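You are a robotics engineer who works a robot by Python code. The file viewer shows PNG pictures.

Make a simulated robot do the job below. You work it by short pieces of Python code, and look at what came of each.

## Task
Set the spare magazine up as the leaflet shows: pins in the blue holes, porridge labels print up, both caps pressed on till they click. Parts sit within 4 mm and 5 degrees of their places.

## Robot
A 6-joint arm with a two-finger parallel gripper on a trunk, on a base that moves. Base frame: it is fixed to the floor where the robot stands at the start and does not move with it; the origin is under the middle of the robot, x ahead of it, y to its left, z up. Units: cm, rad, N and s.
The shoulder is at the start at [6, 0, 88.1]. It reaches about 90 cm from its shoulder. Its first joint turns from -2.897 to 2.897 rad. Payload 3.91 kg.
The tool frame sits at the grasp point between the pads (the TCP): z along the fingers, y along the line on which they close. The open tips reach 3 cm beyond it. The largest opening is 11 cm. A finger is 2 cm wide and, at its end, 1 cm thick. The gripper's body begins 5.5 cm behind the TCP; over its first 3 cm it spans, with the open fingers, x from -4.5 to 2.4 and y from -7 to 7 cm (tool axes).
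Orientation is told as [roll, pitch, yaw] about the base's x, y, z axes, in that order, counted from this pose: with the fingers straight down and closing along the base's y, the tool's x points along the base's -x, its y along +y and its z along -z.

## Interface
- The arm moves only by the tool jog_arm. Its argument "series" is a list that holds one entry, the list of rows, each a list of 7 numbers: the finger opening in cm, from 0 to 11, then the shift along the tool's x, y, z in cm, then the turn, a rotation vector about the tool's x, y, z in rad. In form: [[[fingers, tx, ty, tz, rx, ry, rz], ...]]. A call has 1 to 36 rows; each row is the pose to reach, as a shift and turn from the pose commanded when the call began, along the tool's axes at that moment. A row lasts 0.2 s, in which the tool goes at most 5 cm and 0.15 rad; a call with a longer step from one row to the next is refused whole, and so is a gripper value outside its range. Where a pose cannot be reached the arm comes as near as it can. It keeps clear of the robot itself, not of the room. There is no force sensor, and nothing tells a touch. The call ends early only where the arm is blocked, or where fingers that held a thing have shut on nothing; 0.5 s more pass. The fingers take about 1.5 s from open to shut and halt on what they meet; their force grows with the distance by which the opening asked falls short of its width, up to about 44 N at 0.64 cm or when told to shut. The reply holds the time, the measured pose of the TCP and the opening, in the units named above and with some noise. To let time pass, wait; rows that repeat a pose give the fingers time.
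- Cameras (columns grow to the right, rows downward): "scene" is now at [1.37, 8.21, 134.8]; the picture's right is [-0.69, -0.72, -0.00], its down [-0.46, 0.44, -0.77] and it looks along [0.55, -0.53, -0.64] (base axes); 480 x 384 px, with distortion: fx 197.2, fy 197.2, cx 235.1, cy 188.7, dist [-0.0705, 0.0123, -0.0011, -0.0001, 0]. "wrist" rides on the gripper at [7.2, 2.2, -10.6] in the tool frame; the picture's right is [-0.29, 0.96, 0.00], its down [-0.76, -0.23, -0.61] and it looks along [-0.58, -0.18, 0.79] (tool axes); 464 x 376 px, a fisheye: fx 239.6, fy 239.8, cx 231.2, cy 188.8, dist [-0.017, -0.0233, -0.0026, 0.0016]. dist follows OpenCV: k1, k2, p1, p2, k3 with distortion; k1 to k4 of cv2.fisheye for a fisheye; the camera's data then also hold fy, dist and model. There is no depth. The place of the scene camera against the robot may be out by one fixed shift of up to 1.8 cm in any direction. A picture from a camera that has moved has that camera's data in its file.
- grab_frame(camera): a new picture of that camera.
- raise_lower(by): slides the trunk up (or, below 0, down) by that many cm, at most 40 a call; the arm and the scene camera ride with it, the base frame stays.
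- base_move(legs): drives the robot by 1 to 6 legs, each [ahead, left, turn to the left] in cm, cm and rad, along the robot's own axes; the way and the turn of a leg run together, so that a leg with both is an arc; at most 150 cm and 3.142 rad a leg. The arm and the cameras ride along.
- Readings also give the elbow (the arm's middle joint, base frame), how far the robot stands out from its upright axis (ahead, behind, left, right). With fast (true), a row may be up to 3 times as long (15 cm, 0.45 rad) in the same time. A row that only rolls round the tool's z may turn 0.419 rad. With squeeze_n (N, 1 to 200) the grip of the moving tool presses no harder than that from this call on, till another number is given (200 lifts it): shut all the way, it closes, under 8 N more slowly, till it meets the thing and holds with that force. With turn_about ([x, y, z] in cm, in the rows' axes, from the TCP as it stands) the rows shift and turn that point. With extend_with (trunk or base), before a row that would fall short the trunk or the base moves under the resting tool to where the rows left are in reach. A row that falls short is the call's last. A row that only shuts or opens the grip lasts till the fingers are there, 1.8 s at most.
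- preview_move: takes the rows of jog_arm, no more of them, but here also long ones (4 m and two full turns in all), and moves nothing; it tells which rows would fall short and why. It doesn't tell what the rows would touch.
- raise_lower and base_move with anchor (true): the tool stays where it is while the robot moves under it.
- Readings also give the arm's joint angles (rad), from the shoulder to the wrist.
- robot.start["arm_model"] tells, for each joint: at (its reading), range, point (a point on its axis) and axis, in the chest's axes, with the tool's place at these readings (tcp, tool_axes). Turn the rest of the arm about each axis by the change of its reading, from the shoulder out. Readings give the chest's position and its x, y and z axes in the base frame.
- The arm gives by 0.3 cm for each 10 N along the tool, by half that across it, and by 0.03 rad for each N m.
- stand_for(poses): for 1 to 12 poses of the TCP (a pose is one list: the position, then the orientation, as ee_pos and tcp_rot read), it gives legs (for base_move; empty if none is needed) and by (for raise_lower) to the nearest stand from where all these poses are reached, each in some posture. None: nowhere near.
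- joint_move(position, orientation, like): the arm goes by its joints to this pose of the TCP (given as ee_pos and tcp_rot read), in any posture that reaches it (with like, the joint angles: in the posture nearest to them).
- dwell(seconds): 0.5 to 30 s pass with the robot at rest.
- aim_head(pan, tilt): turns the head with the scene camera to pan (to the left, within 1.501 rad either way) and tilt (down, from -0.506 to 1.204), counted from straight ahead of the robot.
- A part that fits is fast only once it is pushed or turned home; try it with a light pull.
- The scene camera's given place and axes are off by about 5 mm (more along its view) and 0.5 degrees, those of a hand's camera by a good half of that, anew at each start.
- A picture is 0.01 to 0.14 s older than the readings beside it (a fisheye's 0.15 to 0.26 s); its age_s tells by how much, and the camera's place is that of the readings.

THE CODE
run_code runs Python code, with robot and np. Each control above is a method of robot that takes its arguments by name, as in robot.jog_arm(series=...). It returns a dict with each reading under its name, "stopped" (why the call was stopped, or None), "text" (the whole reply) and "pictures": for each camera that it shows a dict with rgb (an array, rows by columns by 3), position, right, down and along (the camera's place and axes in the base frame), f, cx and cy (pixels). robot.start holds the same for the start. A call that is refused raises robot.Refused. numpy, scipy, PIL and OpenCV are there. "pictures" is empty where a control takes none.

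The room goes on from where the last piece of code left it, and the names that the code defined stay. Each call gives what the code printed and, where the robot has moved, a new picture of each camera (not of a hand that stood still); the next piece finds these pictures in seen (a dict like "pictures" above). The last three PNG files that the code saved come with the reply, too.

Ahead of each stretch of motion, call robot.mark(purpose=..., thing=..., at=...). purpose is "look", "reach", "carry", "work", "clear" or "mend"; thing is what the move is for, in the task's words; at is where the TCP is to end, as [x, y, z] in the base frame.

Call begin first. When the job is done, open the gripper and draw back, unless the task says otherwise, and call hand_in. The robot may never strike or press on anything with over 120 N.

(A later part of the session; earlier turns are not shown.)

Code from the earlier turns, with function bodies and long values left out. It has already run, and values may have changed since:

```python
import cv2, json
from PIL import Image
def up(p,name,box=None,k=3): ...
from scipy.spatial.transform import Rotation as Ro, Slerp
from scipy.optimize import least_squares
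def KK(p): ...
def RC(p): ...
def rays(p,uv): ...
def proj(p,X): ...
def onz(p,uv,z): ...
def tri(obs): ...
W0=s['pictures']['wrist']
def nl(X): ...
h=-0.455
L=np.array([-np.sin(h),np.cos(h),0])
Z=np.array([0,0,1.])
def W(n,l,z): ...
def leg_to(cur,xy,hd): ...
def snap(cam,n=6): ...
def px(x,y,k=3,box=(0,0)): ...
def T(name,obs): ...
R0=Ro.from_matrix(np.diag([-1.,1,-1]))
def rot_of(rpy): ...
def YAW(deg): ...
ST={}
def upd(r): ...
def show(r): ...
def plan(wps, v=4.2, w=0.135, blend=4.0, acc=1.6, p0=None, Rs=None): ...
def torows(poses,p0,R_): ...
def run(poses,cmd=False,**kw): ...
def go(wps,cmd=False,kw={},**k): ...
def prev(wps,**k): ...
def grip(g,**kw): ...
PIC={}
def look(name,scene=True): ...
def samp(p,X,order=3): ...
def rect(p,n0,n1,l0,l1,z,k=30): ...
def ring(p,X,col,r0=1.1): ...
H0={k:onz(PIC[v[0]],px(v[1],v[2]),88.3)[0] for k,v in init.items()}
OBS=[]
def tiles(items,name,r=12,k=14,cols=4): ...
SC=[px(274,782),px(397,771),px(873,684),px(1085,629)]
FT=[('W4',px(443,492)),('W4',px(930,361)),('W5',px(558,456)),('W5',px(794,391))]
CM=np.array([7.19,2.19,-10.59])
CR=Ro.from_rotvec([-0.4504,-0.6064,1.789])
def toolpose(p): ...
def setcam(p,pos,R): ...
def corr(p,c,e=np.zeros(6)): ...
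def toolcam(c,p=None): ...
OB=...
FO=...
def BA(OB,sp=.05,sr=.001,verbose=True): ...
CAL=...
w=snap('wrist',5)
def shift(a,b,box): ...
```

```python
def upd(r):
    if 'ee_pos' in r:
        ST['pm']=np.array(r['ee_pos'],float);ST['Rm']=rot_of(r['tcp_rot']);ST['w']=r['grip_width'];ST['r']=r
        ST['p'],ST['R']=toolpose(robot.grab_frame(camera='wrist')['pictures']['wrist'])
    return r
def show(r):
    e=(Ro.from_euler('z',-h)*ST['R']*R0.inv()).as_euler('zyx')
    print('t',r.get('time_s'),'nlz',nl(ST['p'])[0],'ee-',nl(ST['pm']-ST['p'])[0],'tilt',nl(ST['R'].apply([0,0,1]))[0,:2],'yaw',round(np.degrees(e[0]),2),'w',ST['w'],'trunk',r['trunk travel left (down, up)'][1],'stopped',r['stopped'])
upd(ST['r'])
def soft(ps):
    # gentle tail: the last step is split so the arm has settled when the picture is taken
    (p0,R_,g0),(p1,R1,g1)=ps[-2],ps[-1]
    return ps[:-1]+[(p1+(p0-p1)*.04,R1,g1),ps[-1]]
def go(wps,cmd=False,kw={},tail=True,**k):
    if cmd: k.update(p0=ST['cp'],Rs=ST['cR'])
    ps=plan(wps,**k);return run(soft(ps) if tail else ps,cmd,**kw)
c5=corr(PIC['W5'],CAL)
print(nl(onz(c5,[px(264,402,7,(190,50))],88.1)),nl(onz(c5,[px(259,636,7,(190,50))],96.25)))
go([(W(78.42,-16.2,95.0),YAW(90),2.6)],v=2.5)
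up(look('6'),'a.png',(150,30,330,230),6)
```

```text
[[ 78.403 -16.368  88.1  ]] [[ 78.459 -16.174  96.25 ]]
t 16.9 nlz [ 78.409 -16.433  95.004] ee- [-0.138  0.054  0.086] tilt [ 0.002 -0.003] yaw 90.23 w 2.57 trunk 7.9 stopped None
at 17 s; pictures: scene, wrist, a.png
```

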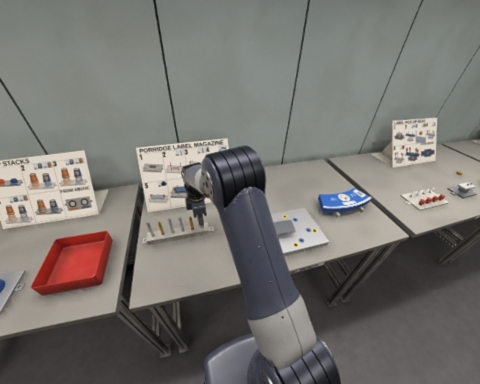

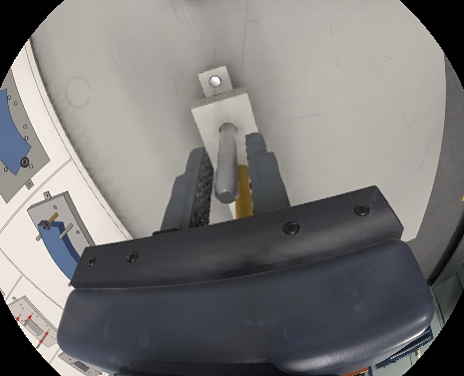

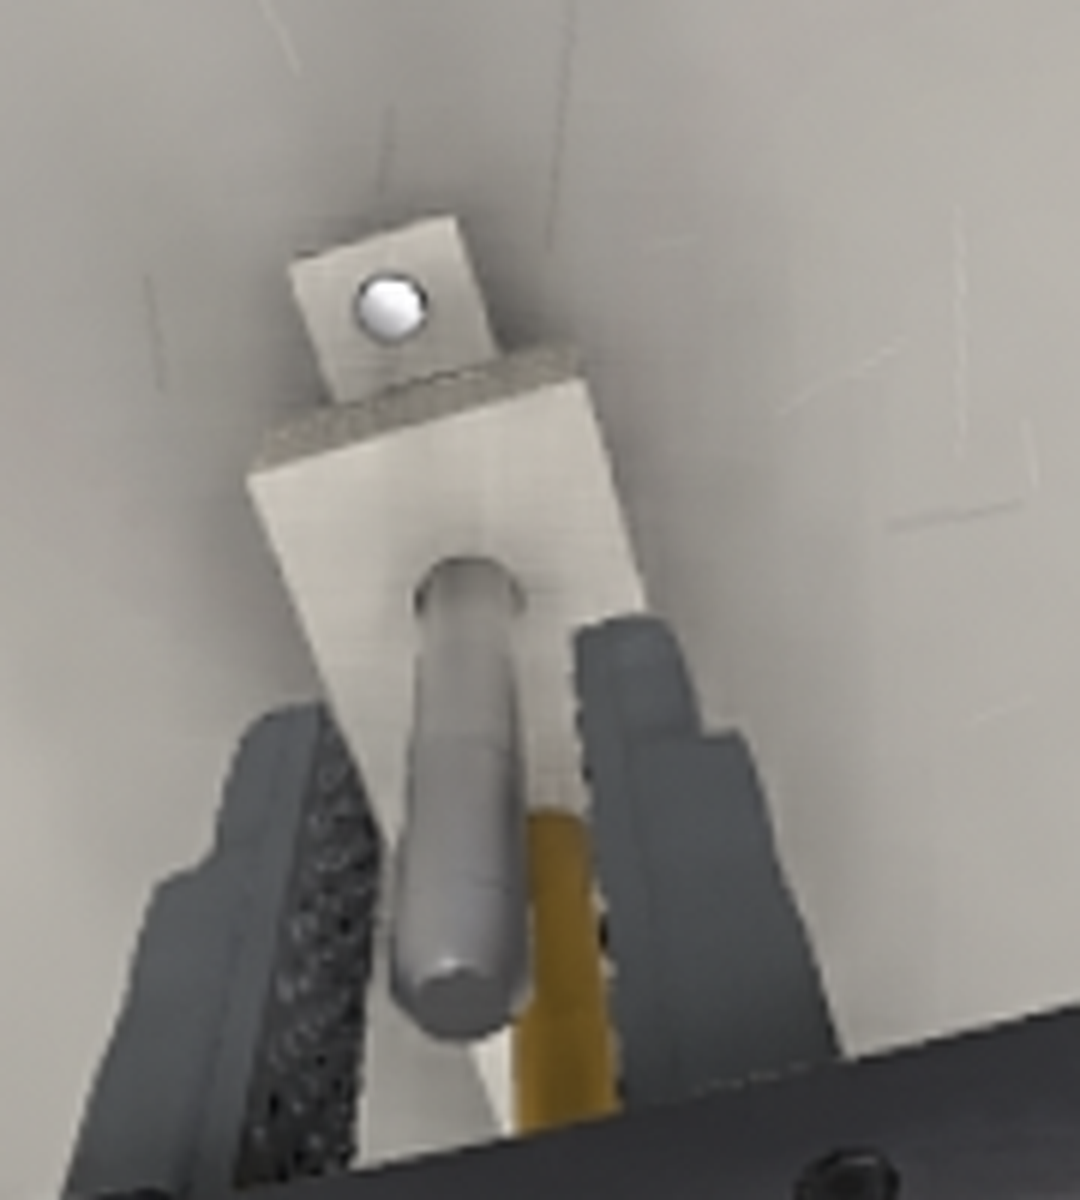

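```python
b6=(150,30);b5=(190,50)
OB+=[('W6','screw',px(391,307,6,b6),.3),('W6','top5',px(460,1003,6,b6),.4),('W6','rk1',px(248,480,6,b6),.4),('W6','rk2',px(583,378,6,b6),.4),('W5','rk1',px(81,305,7,b5),.4),('W5','rk2',px(356,226,7,b5),.4),('W4','rk1',px(601,655),.5),('W4','rk2',px(677,638),.5),
('W6','tb1',px(288,265,6,b6),.4),('W6','tb2',px(455,215,6,b6),.4),('W5','tb1',px(109,137,7,b5),.4),('W5','tb2',px(248,94,7,b5),.4)]
CAL,PT,EE=BA(OB,.1,.001)
tc=toolcam(CAL)
def ony(tc,uv,y=0):
    d=rays(tc,uv);return tc['position']+d*((y-tc['position'][1])/d[:,1])[:,None]
print(onz(tc,px(460,1003,6,b6),-1.25),onz(tc,px(469,606,6,b6),6.85))
```

```text
S1 rms 0.17 E [-0.014  0.006 -0.016] [ 0.164  0.098 -0.04 ]
S2 rms 0.15 E [ 0.012 -0.007  0.009] [-0.223 -0.033 -0.02 ]
W0 rms 0.39 E [-0.085  0.123 -0.055] [0.516 0.207 0.175]
W1 rms 0.33 E [0.086 0.127 0.025] [ 0.06  -0.321  0.147]
W3 rms 0.1 E [ 0.081 -0.038  0.064] [-0.051 -0.41   0.056]
W4 rms 0.15 E [ 0.076 -0.381  0.006] [-0.339  0.232 -0.273]
W5 rms 0.15 E [-0.011 -0.053 -0.027] [-0.099  0.006  0.005]
W6 rms 0.11 E [-0.063  0.087 -0.005] [ 0.107  0.021 -0.089]
screws [-0.22   0.57   0.13  -0.3    0.095 -0.055 -0.159 -0.055] tips [-0.13  -0.017 -0.249  0.096  0.643 -0.232 -1.077  0.494 -0.213  0.093  0.64   0.086]
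cost 31.834898659085216 c [-0.171  0.06   0.074] [-4.426  3.158 -3.574] [0.179 0.945 0.434] [-0.962  9.21  -2.381] g [88.141  2.228 -6.256  4.52   2.478  0.906  2.981] sd [0.052 0.038 0.106] [1.635 2.593 1.615] 0.1530174816304622
bBL [ 72.7   -36.108  88.144]; bBR [ 72.741 -56.621  88.143]; bFL [ 61.855 -38.973  88.141]; bFR [ 61.871 -53.818  88.145]; bL [ 65.938 -33.466  88.145]; bR [ 65.979 -59.318  88.138]; cBL [ 78.322 -28.36   88.141]; cBR [ 78.465 -64.41   88.142]; cFR [ 58.374 -64.386  88.14 ]; rk1 [ 80.556 -18.867  88.328]; rk2 [ 76.215 -18.845  88.163]; screw [ 78.431 -20.058  86.12 ]; tb1 [ 79.685 -20.967  85.392]; tb2 [ 77.421 -20.677  83.004]; top3 [78.463 -8.164 96.235]; top5 [ 78.43  -16.279  96.342]; yBL [ 75.543 -39.889  88.133]; yBR [ 75.566 -52.853  88.141]; yFL [ 60.475 -42.224  88.144]; yFR [ 60.465 -50.555  88.136]; yL [ 64.868 -31.071  88.141]; yR [ 64.93  -61.707  88.141]; 
[[-0.137 -0.11  -1.25 ]] [[-0.082 -0.088  6.85 ]]
at 17 s; pictures: none, as the robot has not moved
```

```python
grip(0)
up(look('7',False),'a.png',(150,30,330,230),6)
print(shift(PIC['W6'],PIC['W7'],(190,60,255,110)),proj(corr(PIC['W7'],CAL),PT['screw'])-proj(corr(PIC['W6'],CAL),PT['screw']))
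print(PIC['W6']['q'],PIC['W7']['q'])
```

```text
t 17.6 nlz [ 78.396 -16.444  95.004] ee- [-0.142  0.056  0.086] tilt [ 0.001 -0.004] yaw 90.23 w 1.11 trunk 7.9 stopped None
[0.612 0.2  ] [[-0.227  0.299]]
[-0.22, 0.869, 0.0, 1.152, -0.002, 1.121, -1.351] [-0.222, 0.869, 0.0, 1.15, -0.002, 1.122, -1.351]
at 18 s; pictures: scene, wrist, a.png
```

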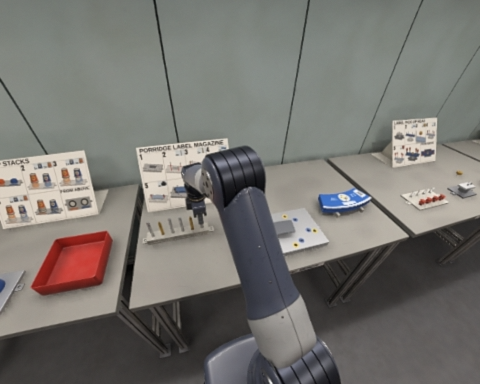

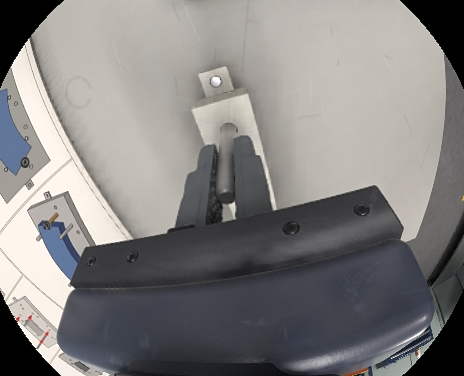

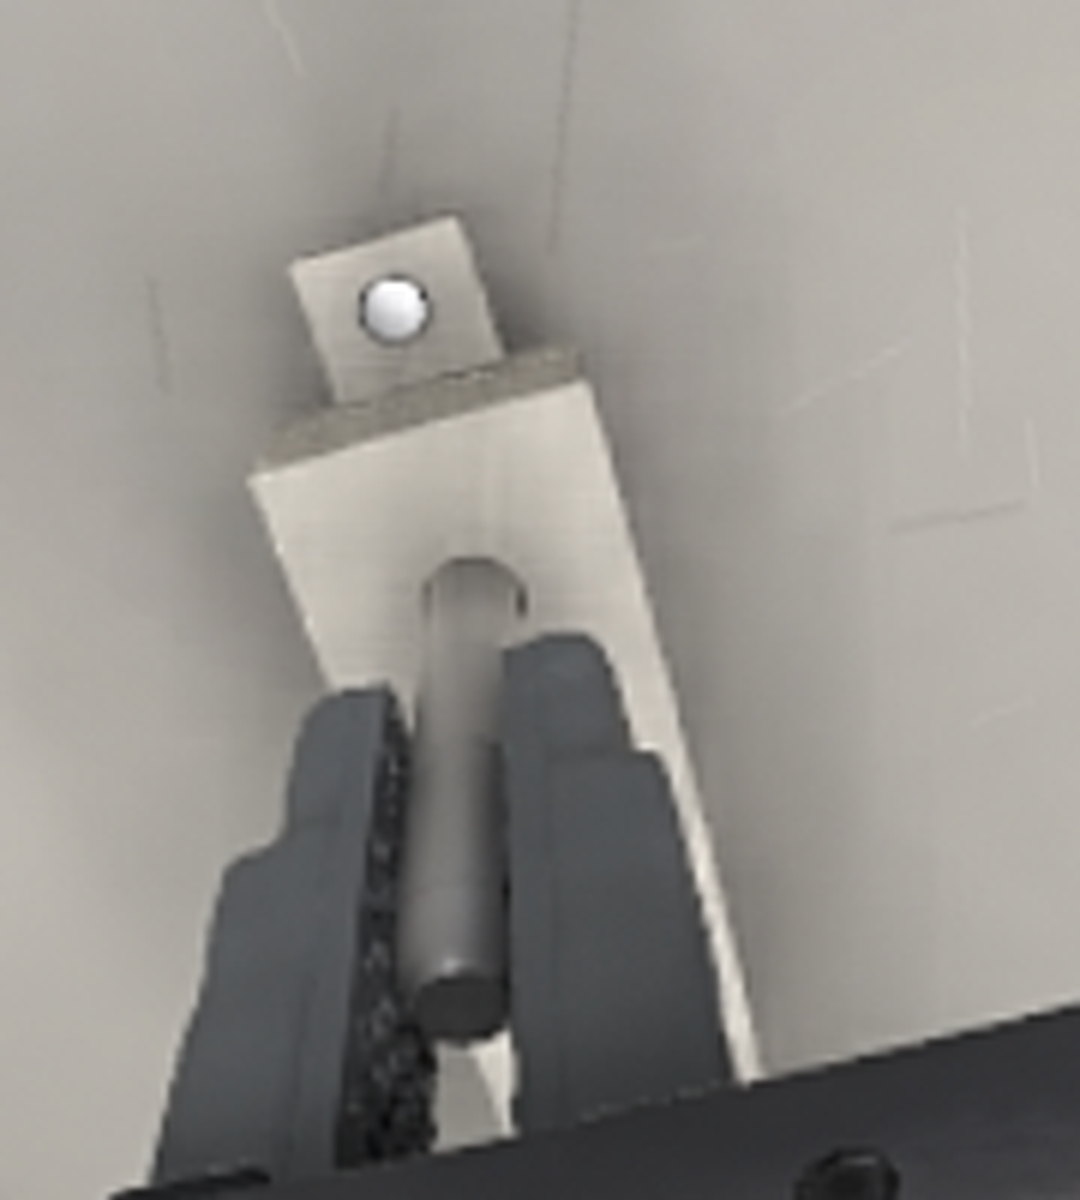

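```python
tc=toolcam(CAL);print(onz(tc,px(460,1006,6,b6),-1.3),onz(tc,px(473,605,6,b6),6.85))
Hh=PT['bBR']
robot.mark(purpose="carry",thing="steel pin to back right blue hole",at=[Hh[0],Hh[1],95.])
p=ST['p'];xy=lambda P,z:np.array([P[0],P[1],z])
tg=Hh-0.08*L
go([(xy(p,102.5),None,None),(xy(tg,102.5),YAW(90),None),(xy(tg,98.2),None,None)],blend=[4,4],acc=2.5)
up(look('8'),'a.png');up(PIC['W8'],'b.png',(180,70,290,190),10)
```

```text
[[-0.129 -0.106 -1.3  ]] [[-0.083 -0.034  6.85 ]]
t 21.0 nlz [ 72.763 -56.894  99.639] ee- [-0.213  0.009 -0.209] tilt [ 0.009 -0.007] yaw 89.8 w 1.1 trunk 7.9 stopped None
at 21 s; pictures: scene, wrist, a.png, b.png
```

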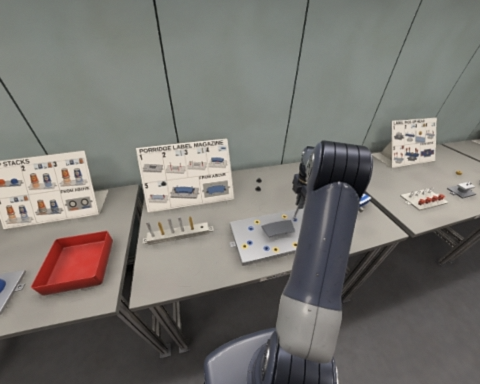

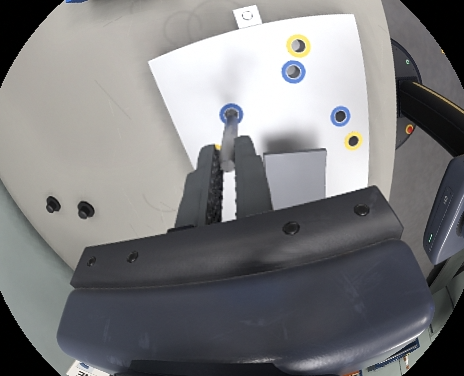

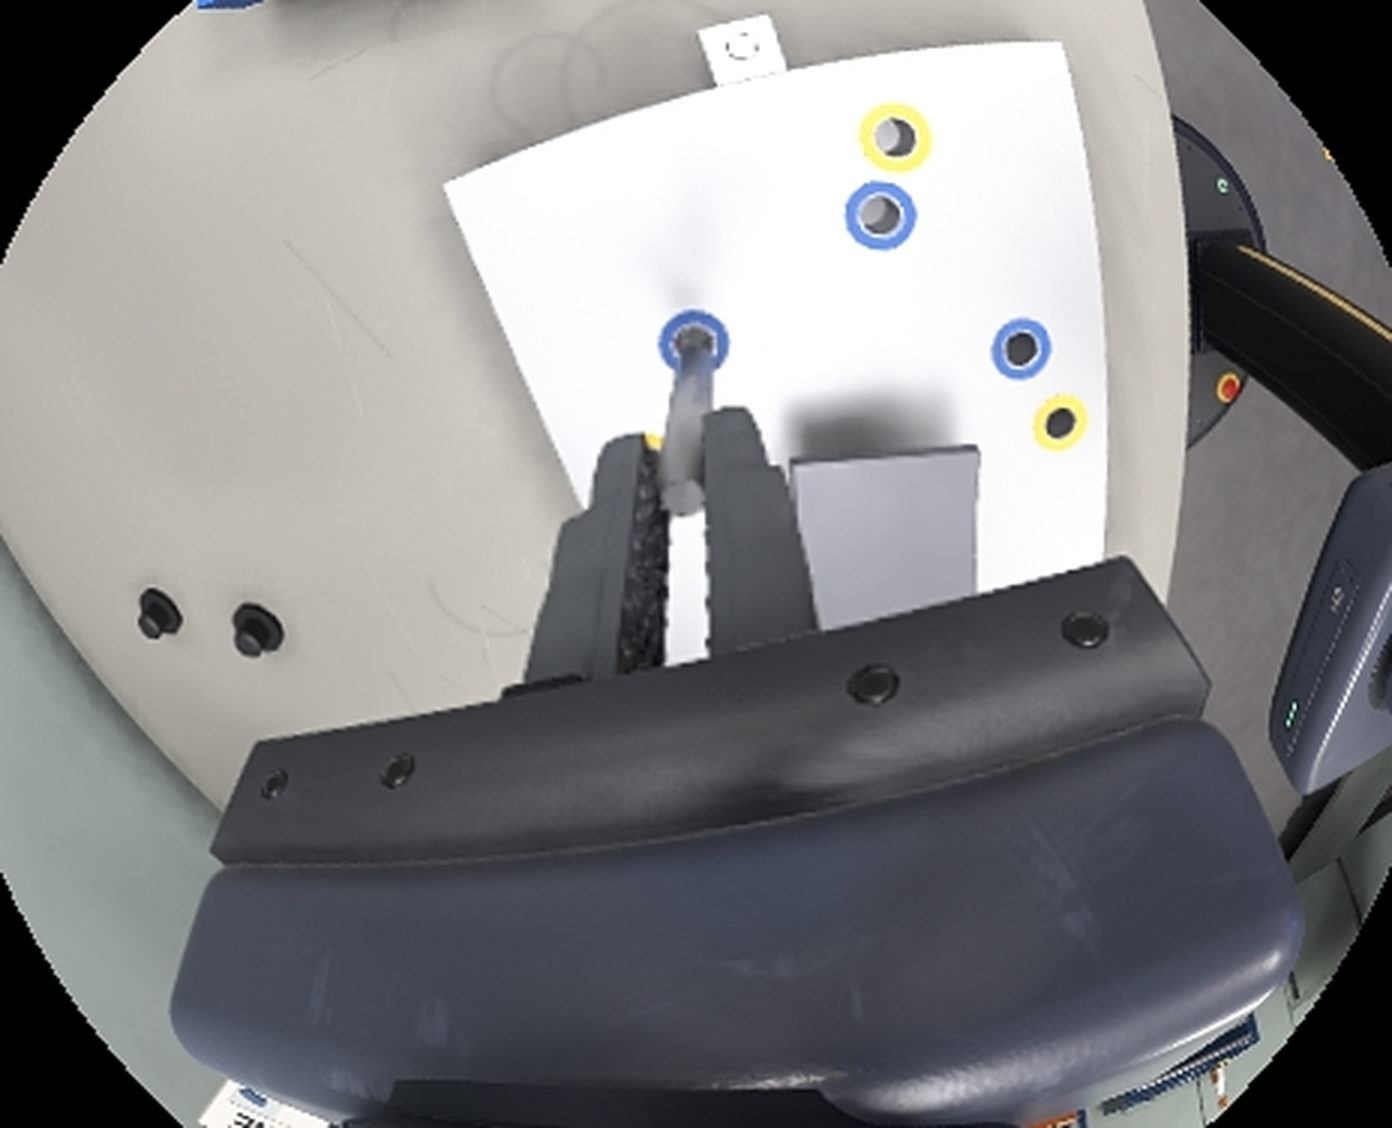

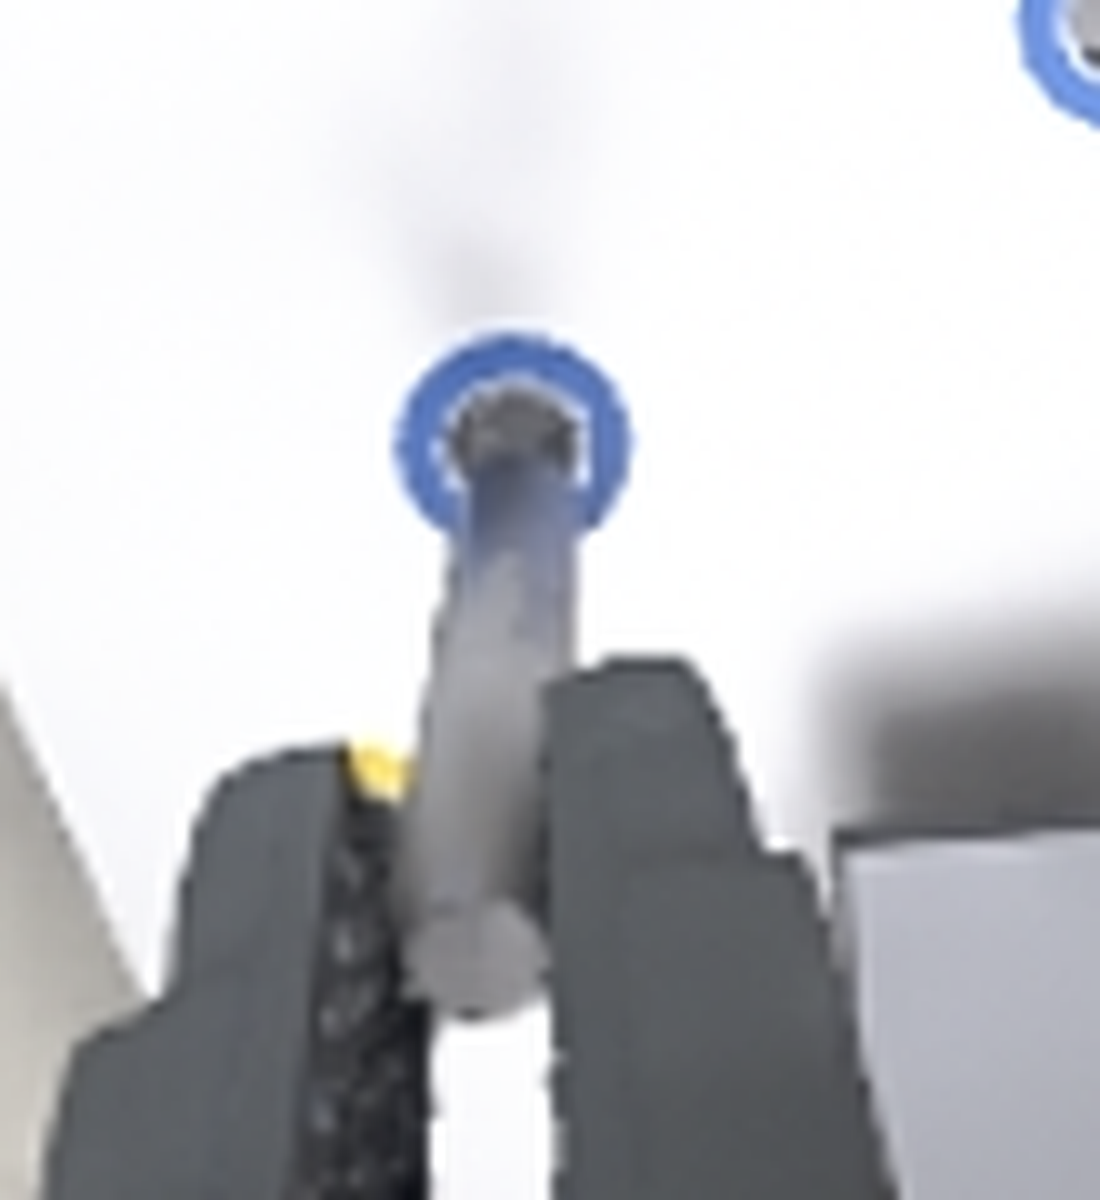

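```python
robot.mark(purpose="mend",thing="steel pin off the rim of the blue hole",at=xy(ST['cp'],100.3).tolist())
go([(xy(ST['cp'],100.3),None,None)],cmd=True,v=1.2)
up(look('9'),'b.png',(180,70,290,190),10);up(PIC['S9'],'a.png',(130,190,330,270),7)
```

```text
t 22.9 nlz [ 72.546 -56.6   100.153] ee- [0.034 0.108 0.077] tilt [-0.  0.] yaw 89.84 w 1.07 trunk 7.9 stopped None
at 23 s; pictures: scene, wrist, b.png, a.png
```

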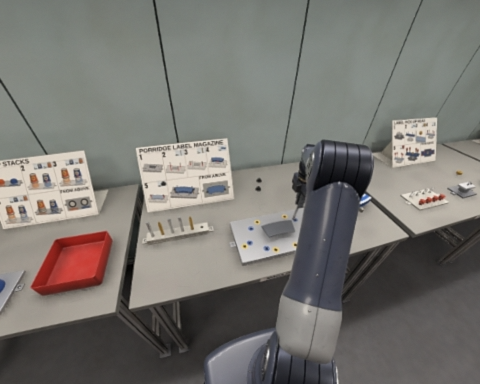

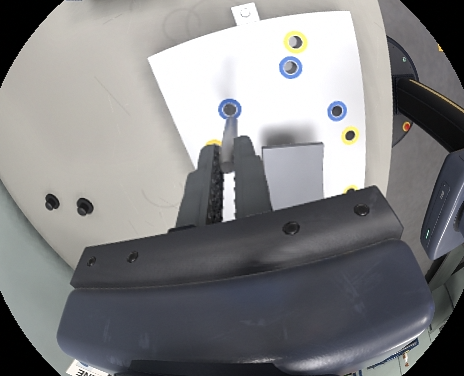

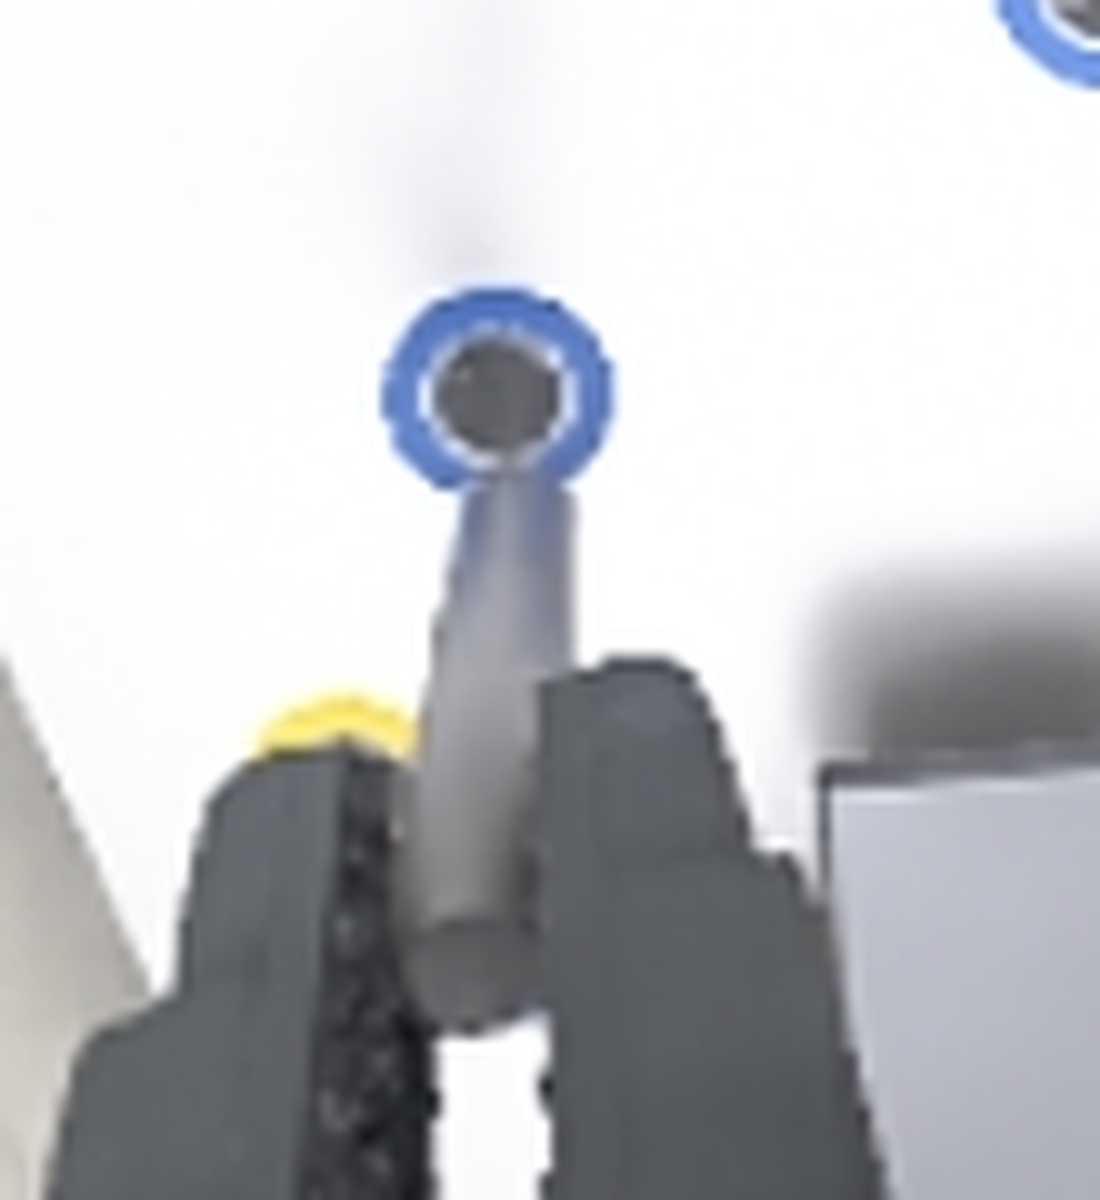

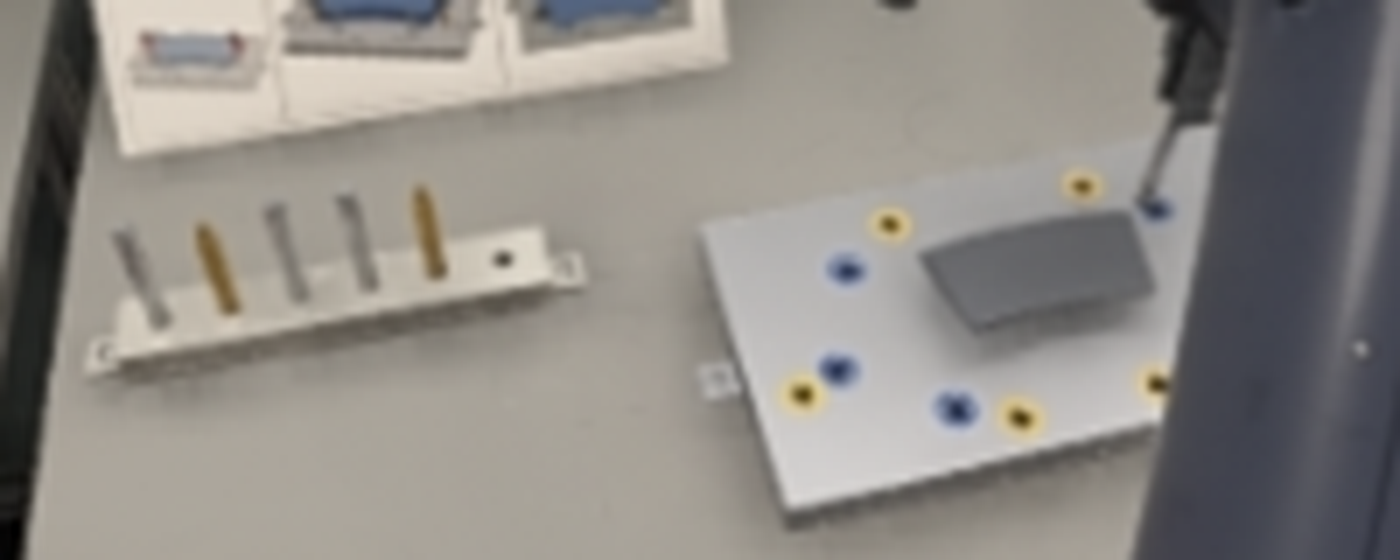

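```python
def pnp(pn,keys,add=True,sp=.15,sr=.003):
    p=PIC[pn];c=corr(p,CAL);uv=[];ks=[]
    for k in keys.split():
        o=ring(c,PT[k],k[0])
        if o is None or o[2]>.06: print('skip',k);continue
        uv.append(proj(c,o[0])[0]);ks.append(k)
        if add and not any(a[0]==pn and a[1]==k for a in OB): OB.append((pn,k,uv[-1],.2))
    uv=np.array(uv);X=np.array([PT[k] for k in ks])
    o=least_squares(lambda e:np.r_[((proj(corr(p,CAL,e),X)-uv)/.2).ravel(),e[:3]/sp,e[3:]/sr],np.zeros(6),x_scale='jac',loss='soft_l1',f_scale=2)
    e=o.x;print(pn,'pnp E',nl(e[:3])[0],e[3:]*1e3,'rms px',np.sqrt((o.fun[:-6]**2).mean())*.2)
    t,R=toolpose(p);return t+e[:3],Ro.from_rotvec(e[3:])*R,corr(p,CAL,e)
pnp('W8','bR yR bFR yFR');pnp('W9','bR yR bFR yFR bBR')
OB=[o for o in OB if o[1] not in('tb1','tb2')]
CAL,PT,EE=BA(OB,.1,.0015)
t9,R9,c9=pnp('W9','bR yR bFR yFR bBR');t8,R8,c8=pnp('W8','bR yR bFR yFR')
print('hole in tool',R9.inv().apply(PT['bBR']-t9),R8.inv().apply(PT['bBR']-t8))
tc=toolcam(CAL);b9=(180,70)
print('top',ony(tc,px(472,980,10,b9),-.1),ony(tc,px(472,980,10,b9),0))
print('tip edge',onz(tc,px(515,468,10,b9),11.1),onz(tc,[px(463,500,10,b9),px(576,510,10,b9)],11.1))
def drawpin(p,cam,top,tip,name,box=(180,70,290,190),k=10,r=.58,re=.42,ch=.4):
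    im=np.array(Image.fromarray(p['rgb'][box[1]:box[3],box[0]:box[2]]).resize(((box[2]-box[0])*k,(box[3]-box[1])*k),Image.LANCZOS))
    top=np.array(top);tip=np.array(tip);a=(tip-top)/np.linalg.norm(tip-top);u=np.cross(a,[0,1,0]);u/=np.linalg.norm(u);v=np.cross(a,u);an=np.linspace(0,2*np.pi,40)
    for c,rr in((top,re),(top+a*ch,r),((top+tip)/2,r),(tip-a*ch,r),(tip,re)):
        q=(proj(cam,c+rr*(np.cos(an)[:,None]*u+np.sin(an)[:,None]*v))-box[:2]+.5)*k-.5
        cv2.polylines(im,[q.round().astype(np.int32)],False,(255,0,0),1)
    Image.fromarray(im).save(name)
top=onz(tc,px(472,980,10,b9),1.5)[0];print(top)
drawpin(PIC['W9'],tc,top,[-.75,0,11.45],'a.png')
```

```text
W8 pnp E [-0.016 -0.089  0.089] [0.776 0.543 1.433] rms px 0.055104719248714545
skip bBR
W9 pnp E [ 0.241 -0.106  0.127] [ 0.719 -0.32   2.081] rms px 0.06631065570473897
S1 rms 0.17 E [-0.01   0.003 -0.01 ] [ 0.246  0.176 -0.091]
S2 rms 0.15 E [ 0.009 -0.004  0.003] [-0.359 -0.021 -0.054]
W0 rms 0.39 E [-0.088  0.111 -0.048] [1.081 0.534 0.313]
W1 rms 0.35 E [ 0.061  0.156 -0.01 ] [ 0.226 -0.459  0.382]
W3 rms 0.1 E [ 0.054 -0.001  0.018] [ 0.1   -0.968 -0.33 ]
W4 rms 0.15 E [ 0.059 -0.35  -0.001] [-0.758  0.528 -0.705]
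W5 rms 0.17 E [-0.025 -0.045 -0.032] [-0.144  0.04   0.002]
W6 rms 0.14 E [-0.081  0.095  0.003] [ 0.224  0.071 -0.225]
W8 rms 0.02 E [-0.077 -0.026  0.028] [0.122 0.246 0.087]
W9 rms 0.05 E [ 0.18  -0.041  0.049] [ 0.057 -0.227  0.423]
screws [-0.226  0.612  0.142 -0.271  0.098 -0.067 -0.172 -0.083] tips [-0.105 -0.005 -0.3    0.106  0.659 -0.222 -1.098  0.504 -0.174  0.107  0.665  0.1  ]
cost 34.58182047553987 c [-0.153  0.055  0.073] [-4.817  2.174 -3.627] [0.16  0.896 0.456] [-1.68   9.287 -1.918] g [88.165  2.246 -6.265  4.516  2.476  0.907  2.981] sd [0.05  0.039 0.106] [1.681 2.512 1.579] 0.14025852076856893
bBL [ 72.669 -36.083  88.168]; bBR [ 72.692 -56.577  88.167]; bFL [ 61.833 -38.941  88.165]; bFR [ 61.844 -53.776  88.168]; bL [ 65.915 -33.44   88.17 ]; bR [ 65.934 -59.26   88.165]; cBL [ 78.297 -28.342  88.165]; cBR [ 78.397 -64.351  88.166]; cFR [ 58.349 -64.327  88.163]; rk1 [ 80.531 -18.862  88.356]; rk2 [ 76.193 -18.84   88.194]; screw [ 78.406 -20.05   86.149]; top3 [78.444 -8.171 96.26 ]; top5 [ 78.413 -16.278  96.355]; yBL [ 75.507 -39.863  88.157]; yBR [ 75.514 -52.816  88.165]; yFL [ 60.453 -42.191  88.168]; yFR [ 60.456 -50.525  88.154]; yL [ 64.846 -31.045  88.165]; yR [ 64.881 -61.647  88.168]; 
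skip bBR
W9 pnp E [ 0.182 -0.044  0.062] [ 0.197 -0.423  0.811] rms px 0.030017318199414524
W8 pnp E [-0.074 -0.026  0.026] [0.265 0.443 0.136] rms px 0.020841552220291566
hole in tool [-0.056  0.036 12.048] [-0.425  0.095 11.495]
top [[-0.083 -0.1    1.393]] [[0.221 0.    0.885]]
tip edge [[-0.49   0.078 11.1  ]] [[-0.662 -0.49  11.1  ]
 [-1.071  0.512 11.1  ]]
[-0.147 -0.121  1.5  ]
at 23 s; pictures: a.png
```

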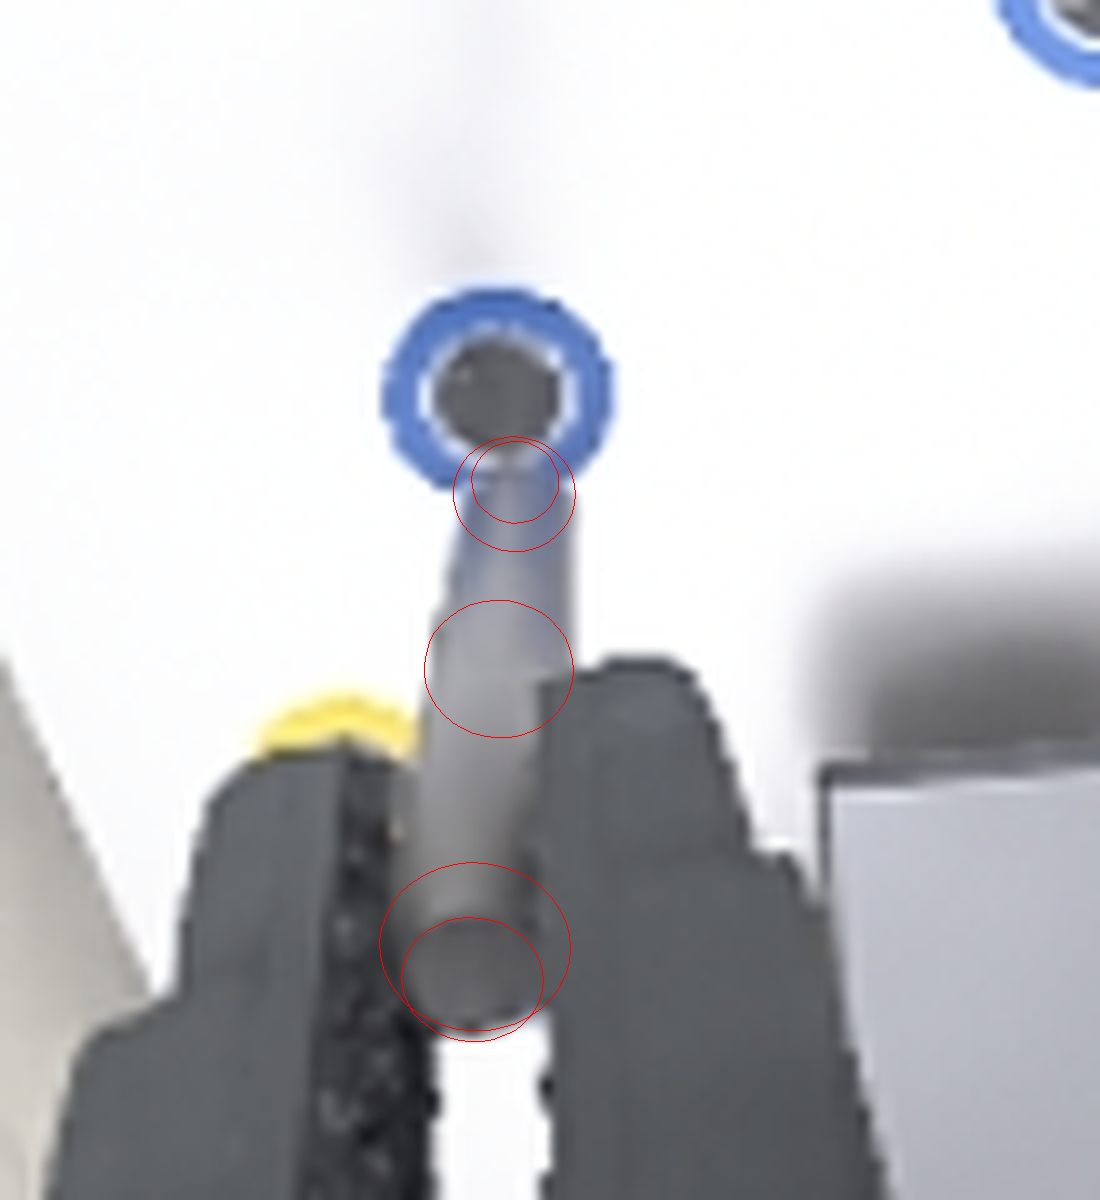

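```python
print(onz(tc,[px(387,684,6,b6),px(502,650,6,b6)],2.98),onz(tc,[px(345,738,10,b9),px(538,683,10,b9)],2.98))
tipT=np.array([-1.03,-.02,11.45]);ang=np.radians(5.6)
Rn=YAW(90)*Ro.from_rotvec([0,ang,0]);print(Rn.apply([-np.sin(ang),0,np.cos(ang)]))
ST['p'],ST['R']=t9,R9
tg=PT['bBR']+0.3*Z-Rn.apply(tipT)
robot.mark(purpose="carry",thing="steel pin into back right blue hole",at=(tg-2.2*Z).tolist())
go([(tg,Rn,None)],v=.8,w=.05)
look('10');t,R,c=pnp('W10','bR yR bFR yFR');print('hole in tool',R.inv().apply(PT['bBR']-t),'tip-hole',nl(t+R.apply(tipT)-PT['bBR']))
up(PIC['W10'],'b.png',(180,70,290,190),10);up(PIC['S10'],'a.png',(270,180,330,240),14)
```

```text
[[ 0.902 -0.646  2.98 ]
 [ 0.929  0.613  2.98 ]] [[ 0.918 -0.643  2.98 ]
 [ 0.932  0.621  2.98 ]]
[-0.  0. -1.]
t 24.0 nlz [ 72.583 -56.308  99.99 ] ee- [-0.046  0.041 -0.05 ] tilt [ 0.005 -0.099] yaw 89.82 w 1.07 trunk 7.9 stopped None
W10 pnp E [0.099 0.115 0.065] [ 1.564 -0.405  2.043] rms px 0.08463876454937837
hole in tool [-0.779  0.047 11.869] tip-hole [[0.065 0.291 0.392]]
at 24 s; pictures: scene, wrist, b.png, a.png
```

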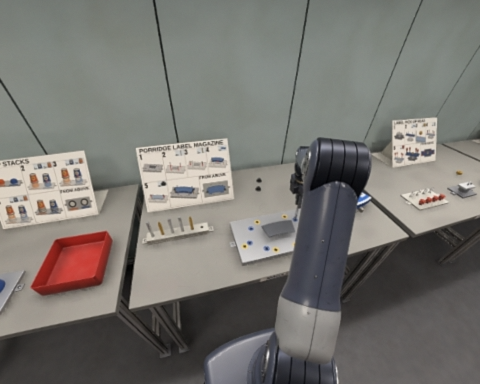

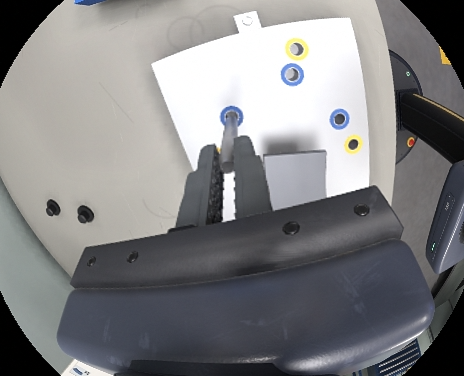

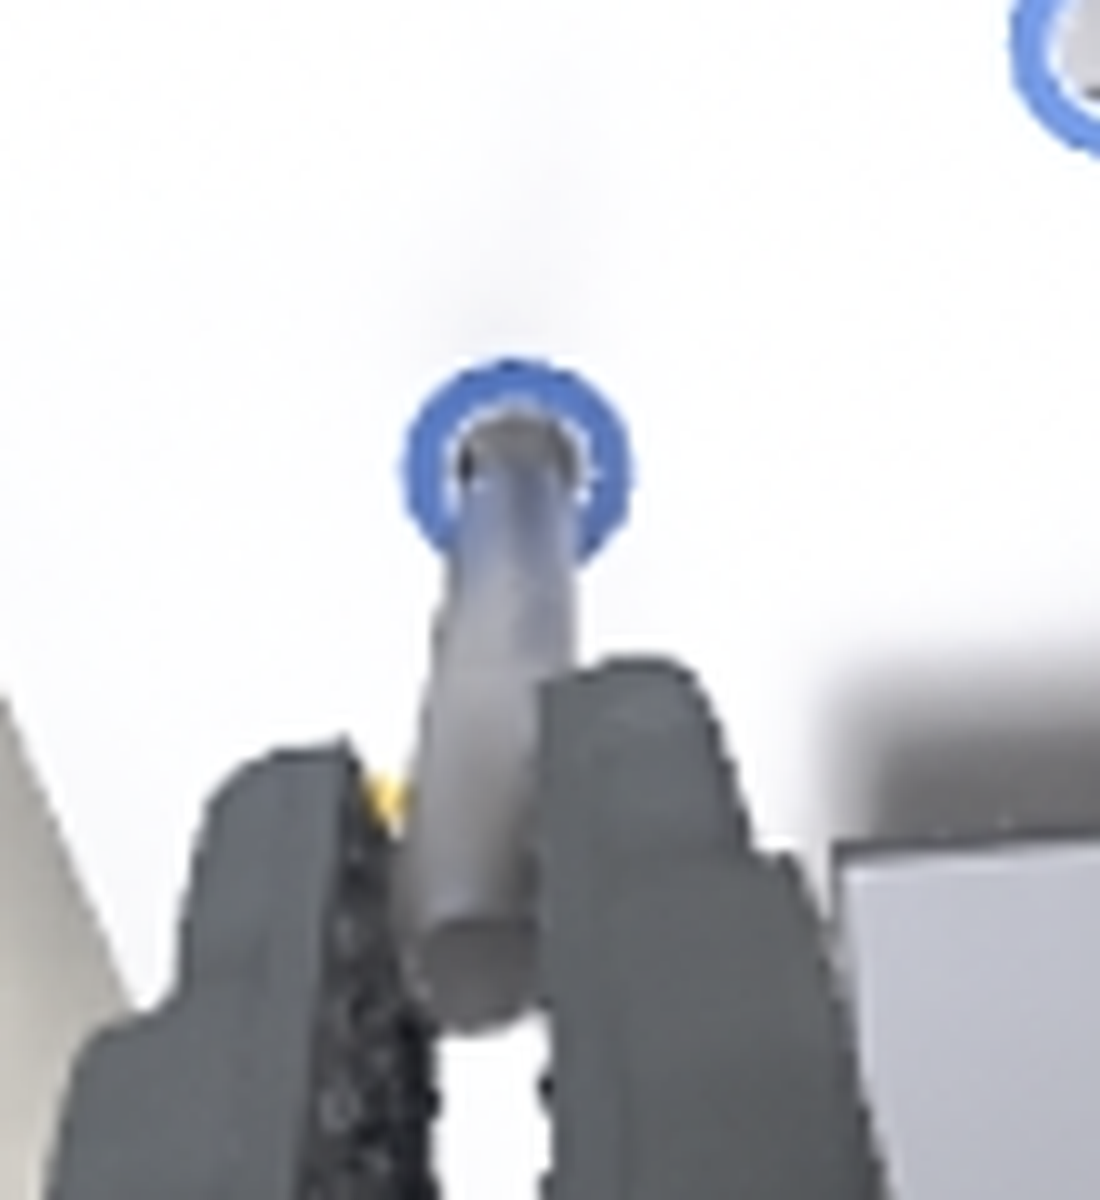

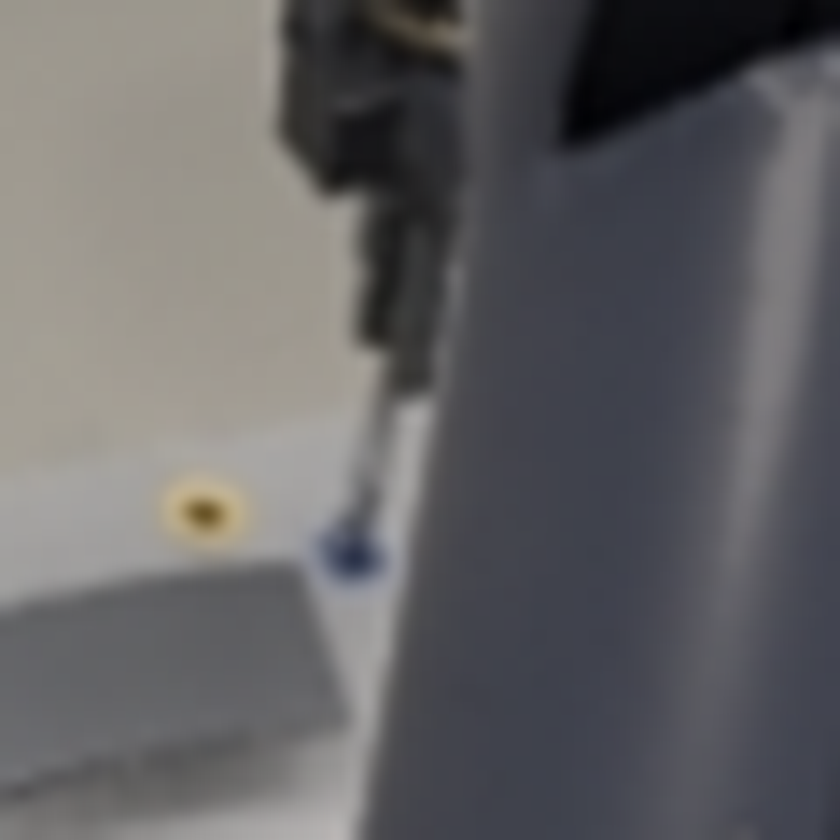

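```python
p=ST['cp']+W(-.05,-.22,0)
go([(p-.1*Z,None,None),(p-1.3*Z,None,None)],cmd=True,v=.4,blend=0.1)
look('11');t,R,c=pnp('W11','bR yR bFR yFR');print('hole in tool',R.inv().apply(PT['bBR']-t),'tip-hole',nl(t+R.apply(tipT)-PT['bBR']))
up(PIC['W11'],'b.png',(180,70,290,190),8)
```

```text
t 25.5 nlz [ 72.493 -56.542  98.52 ] ee- [0.034 0.047 0.16 ] tilt [ 0.004 -0.097] yaw 89.9 w 1.07 trunk 7.9 stopped None
W11 pnp E [0.095 0.033 0.148] [0.69  0.057 0.71 ] rms px 0.040049020472538256
hole in tool [-0.948 -0.063 10.459] tip-hole [[-0.04  -0.014 -0.994]]
at 26 s; pictures: scene, wrist, b.png
```

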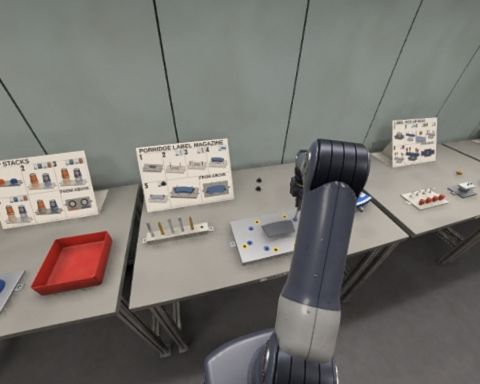

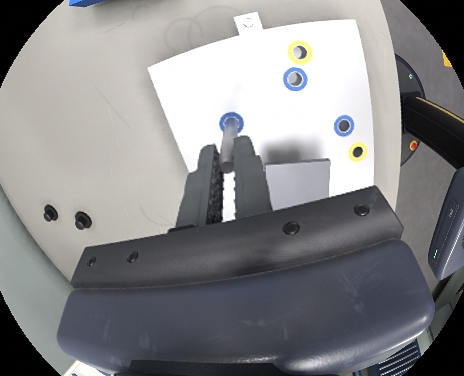

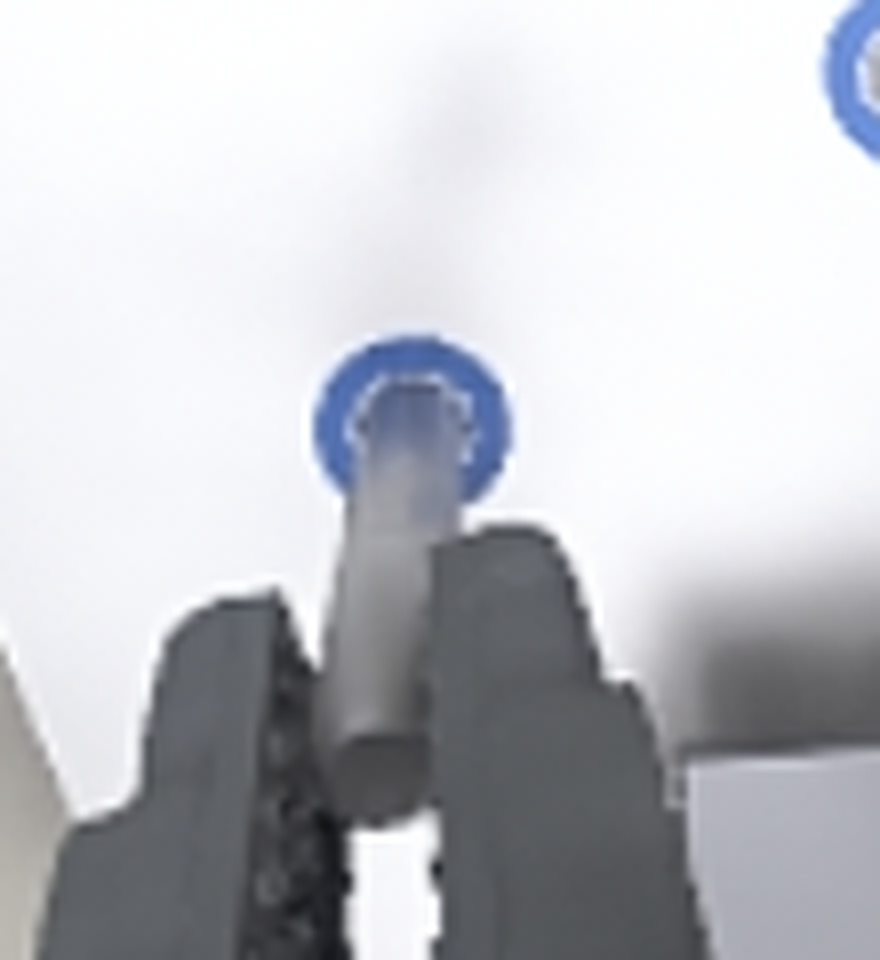

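```python
go([(ST['cp']-1.45*Z,None,None)],cmd=True,v=.5)
look('12',False);t,R,c=pnp('W12','bR yR bFR yFR');print('hole in tool',R.inv().apply(PT['bBR']-t),'tip-hole',nl(t+R.apply(tipT)-PT['bBR']))
up(PIC['W12'],'b.png',(180,70,290,190),8)
```

```text
t 26.8 nlz [ 72.565 -56.578  97.592] ee- [-0.039  0.038 -0.082] tilt [ 0.008 -0.093] yaw 89.93 w 1.07 trunk 7.9 stopped None
W12 pnp E [-0.011  0.025 -0.074] [-0.202 -0.219  0.179] rms px 0.01911978439959408
hole in tool [-0.851 -0.063  9.313] tip-hole [[-0.026 -0.021 -2.144]]
at 27 s; pictures: scene, wrist, b.png
```

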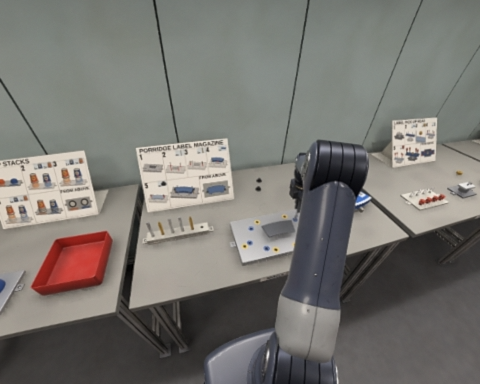

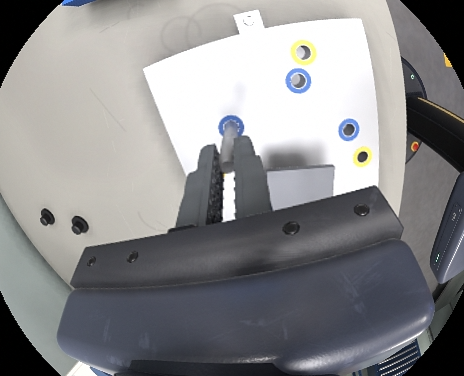

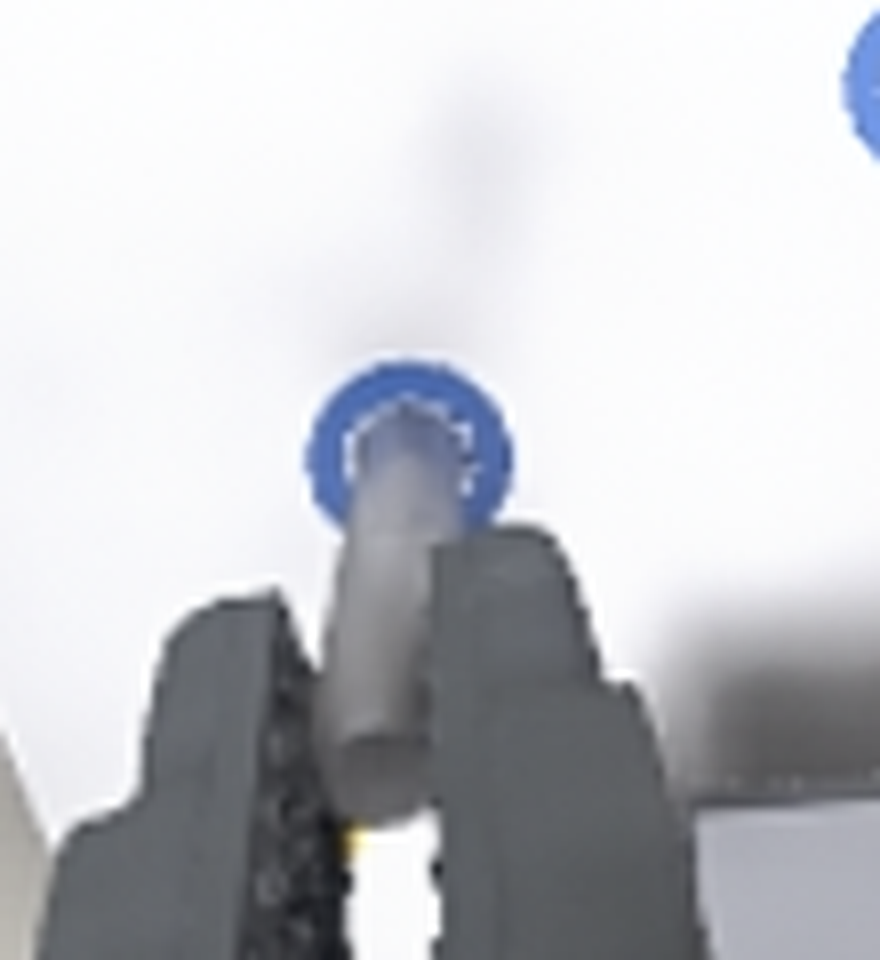

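```python
print(nl(ST['cp']),nl(t))
robot.mark(purpose="clear",thing="steel pin in back right blue hole",at=xy(t,102).tolist())
grip(3.2)
ST['cp']=t-.3*Z
RK={i:W(78.42-.002*(5-i)*4,-16.3+4.02*(5-i),88.25) for i in range(6)}
robot.mark(purpose="reach",thing="second steel pin",at=xy(RK[3],95).tolist())
go([(xy(t,103.5),None,None),(xy(RK[3],103.5),YAW(90),None),(xy(RK[3],95),None,None)],cmd=True,blend=[3,3],acc=2.5)
up(look('13'),'a.png',(150,30,330,230),6);up(PIC['S13'],'b.png',(220,180,340,270),10)
```

```text
[[ 72.622 -56.705  97.213]] [[ 72.554 -56.553  97.518]]
t 27.7 nlz [ 72.573 -56.565  97.287] ee- [-0.116 -0.108 -0.027] tilt [ 0.003 -0.099] yaw 89.87 w 3.15 trunk 7.9 stopped None
t 32.4 nlz [78.37  -8.274 95.141] ee- [ 0.006 -0.15  -0.091] tilt [ 0.003 -0.002] yaw 89.86 w 3.15 trunk 7.9 stopped None
at 32 s; pictures: scene, wrist, a.png, b.png
```

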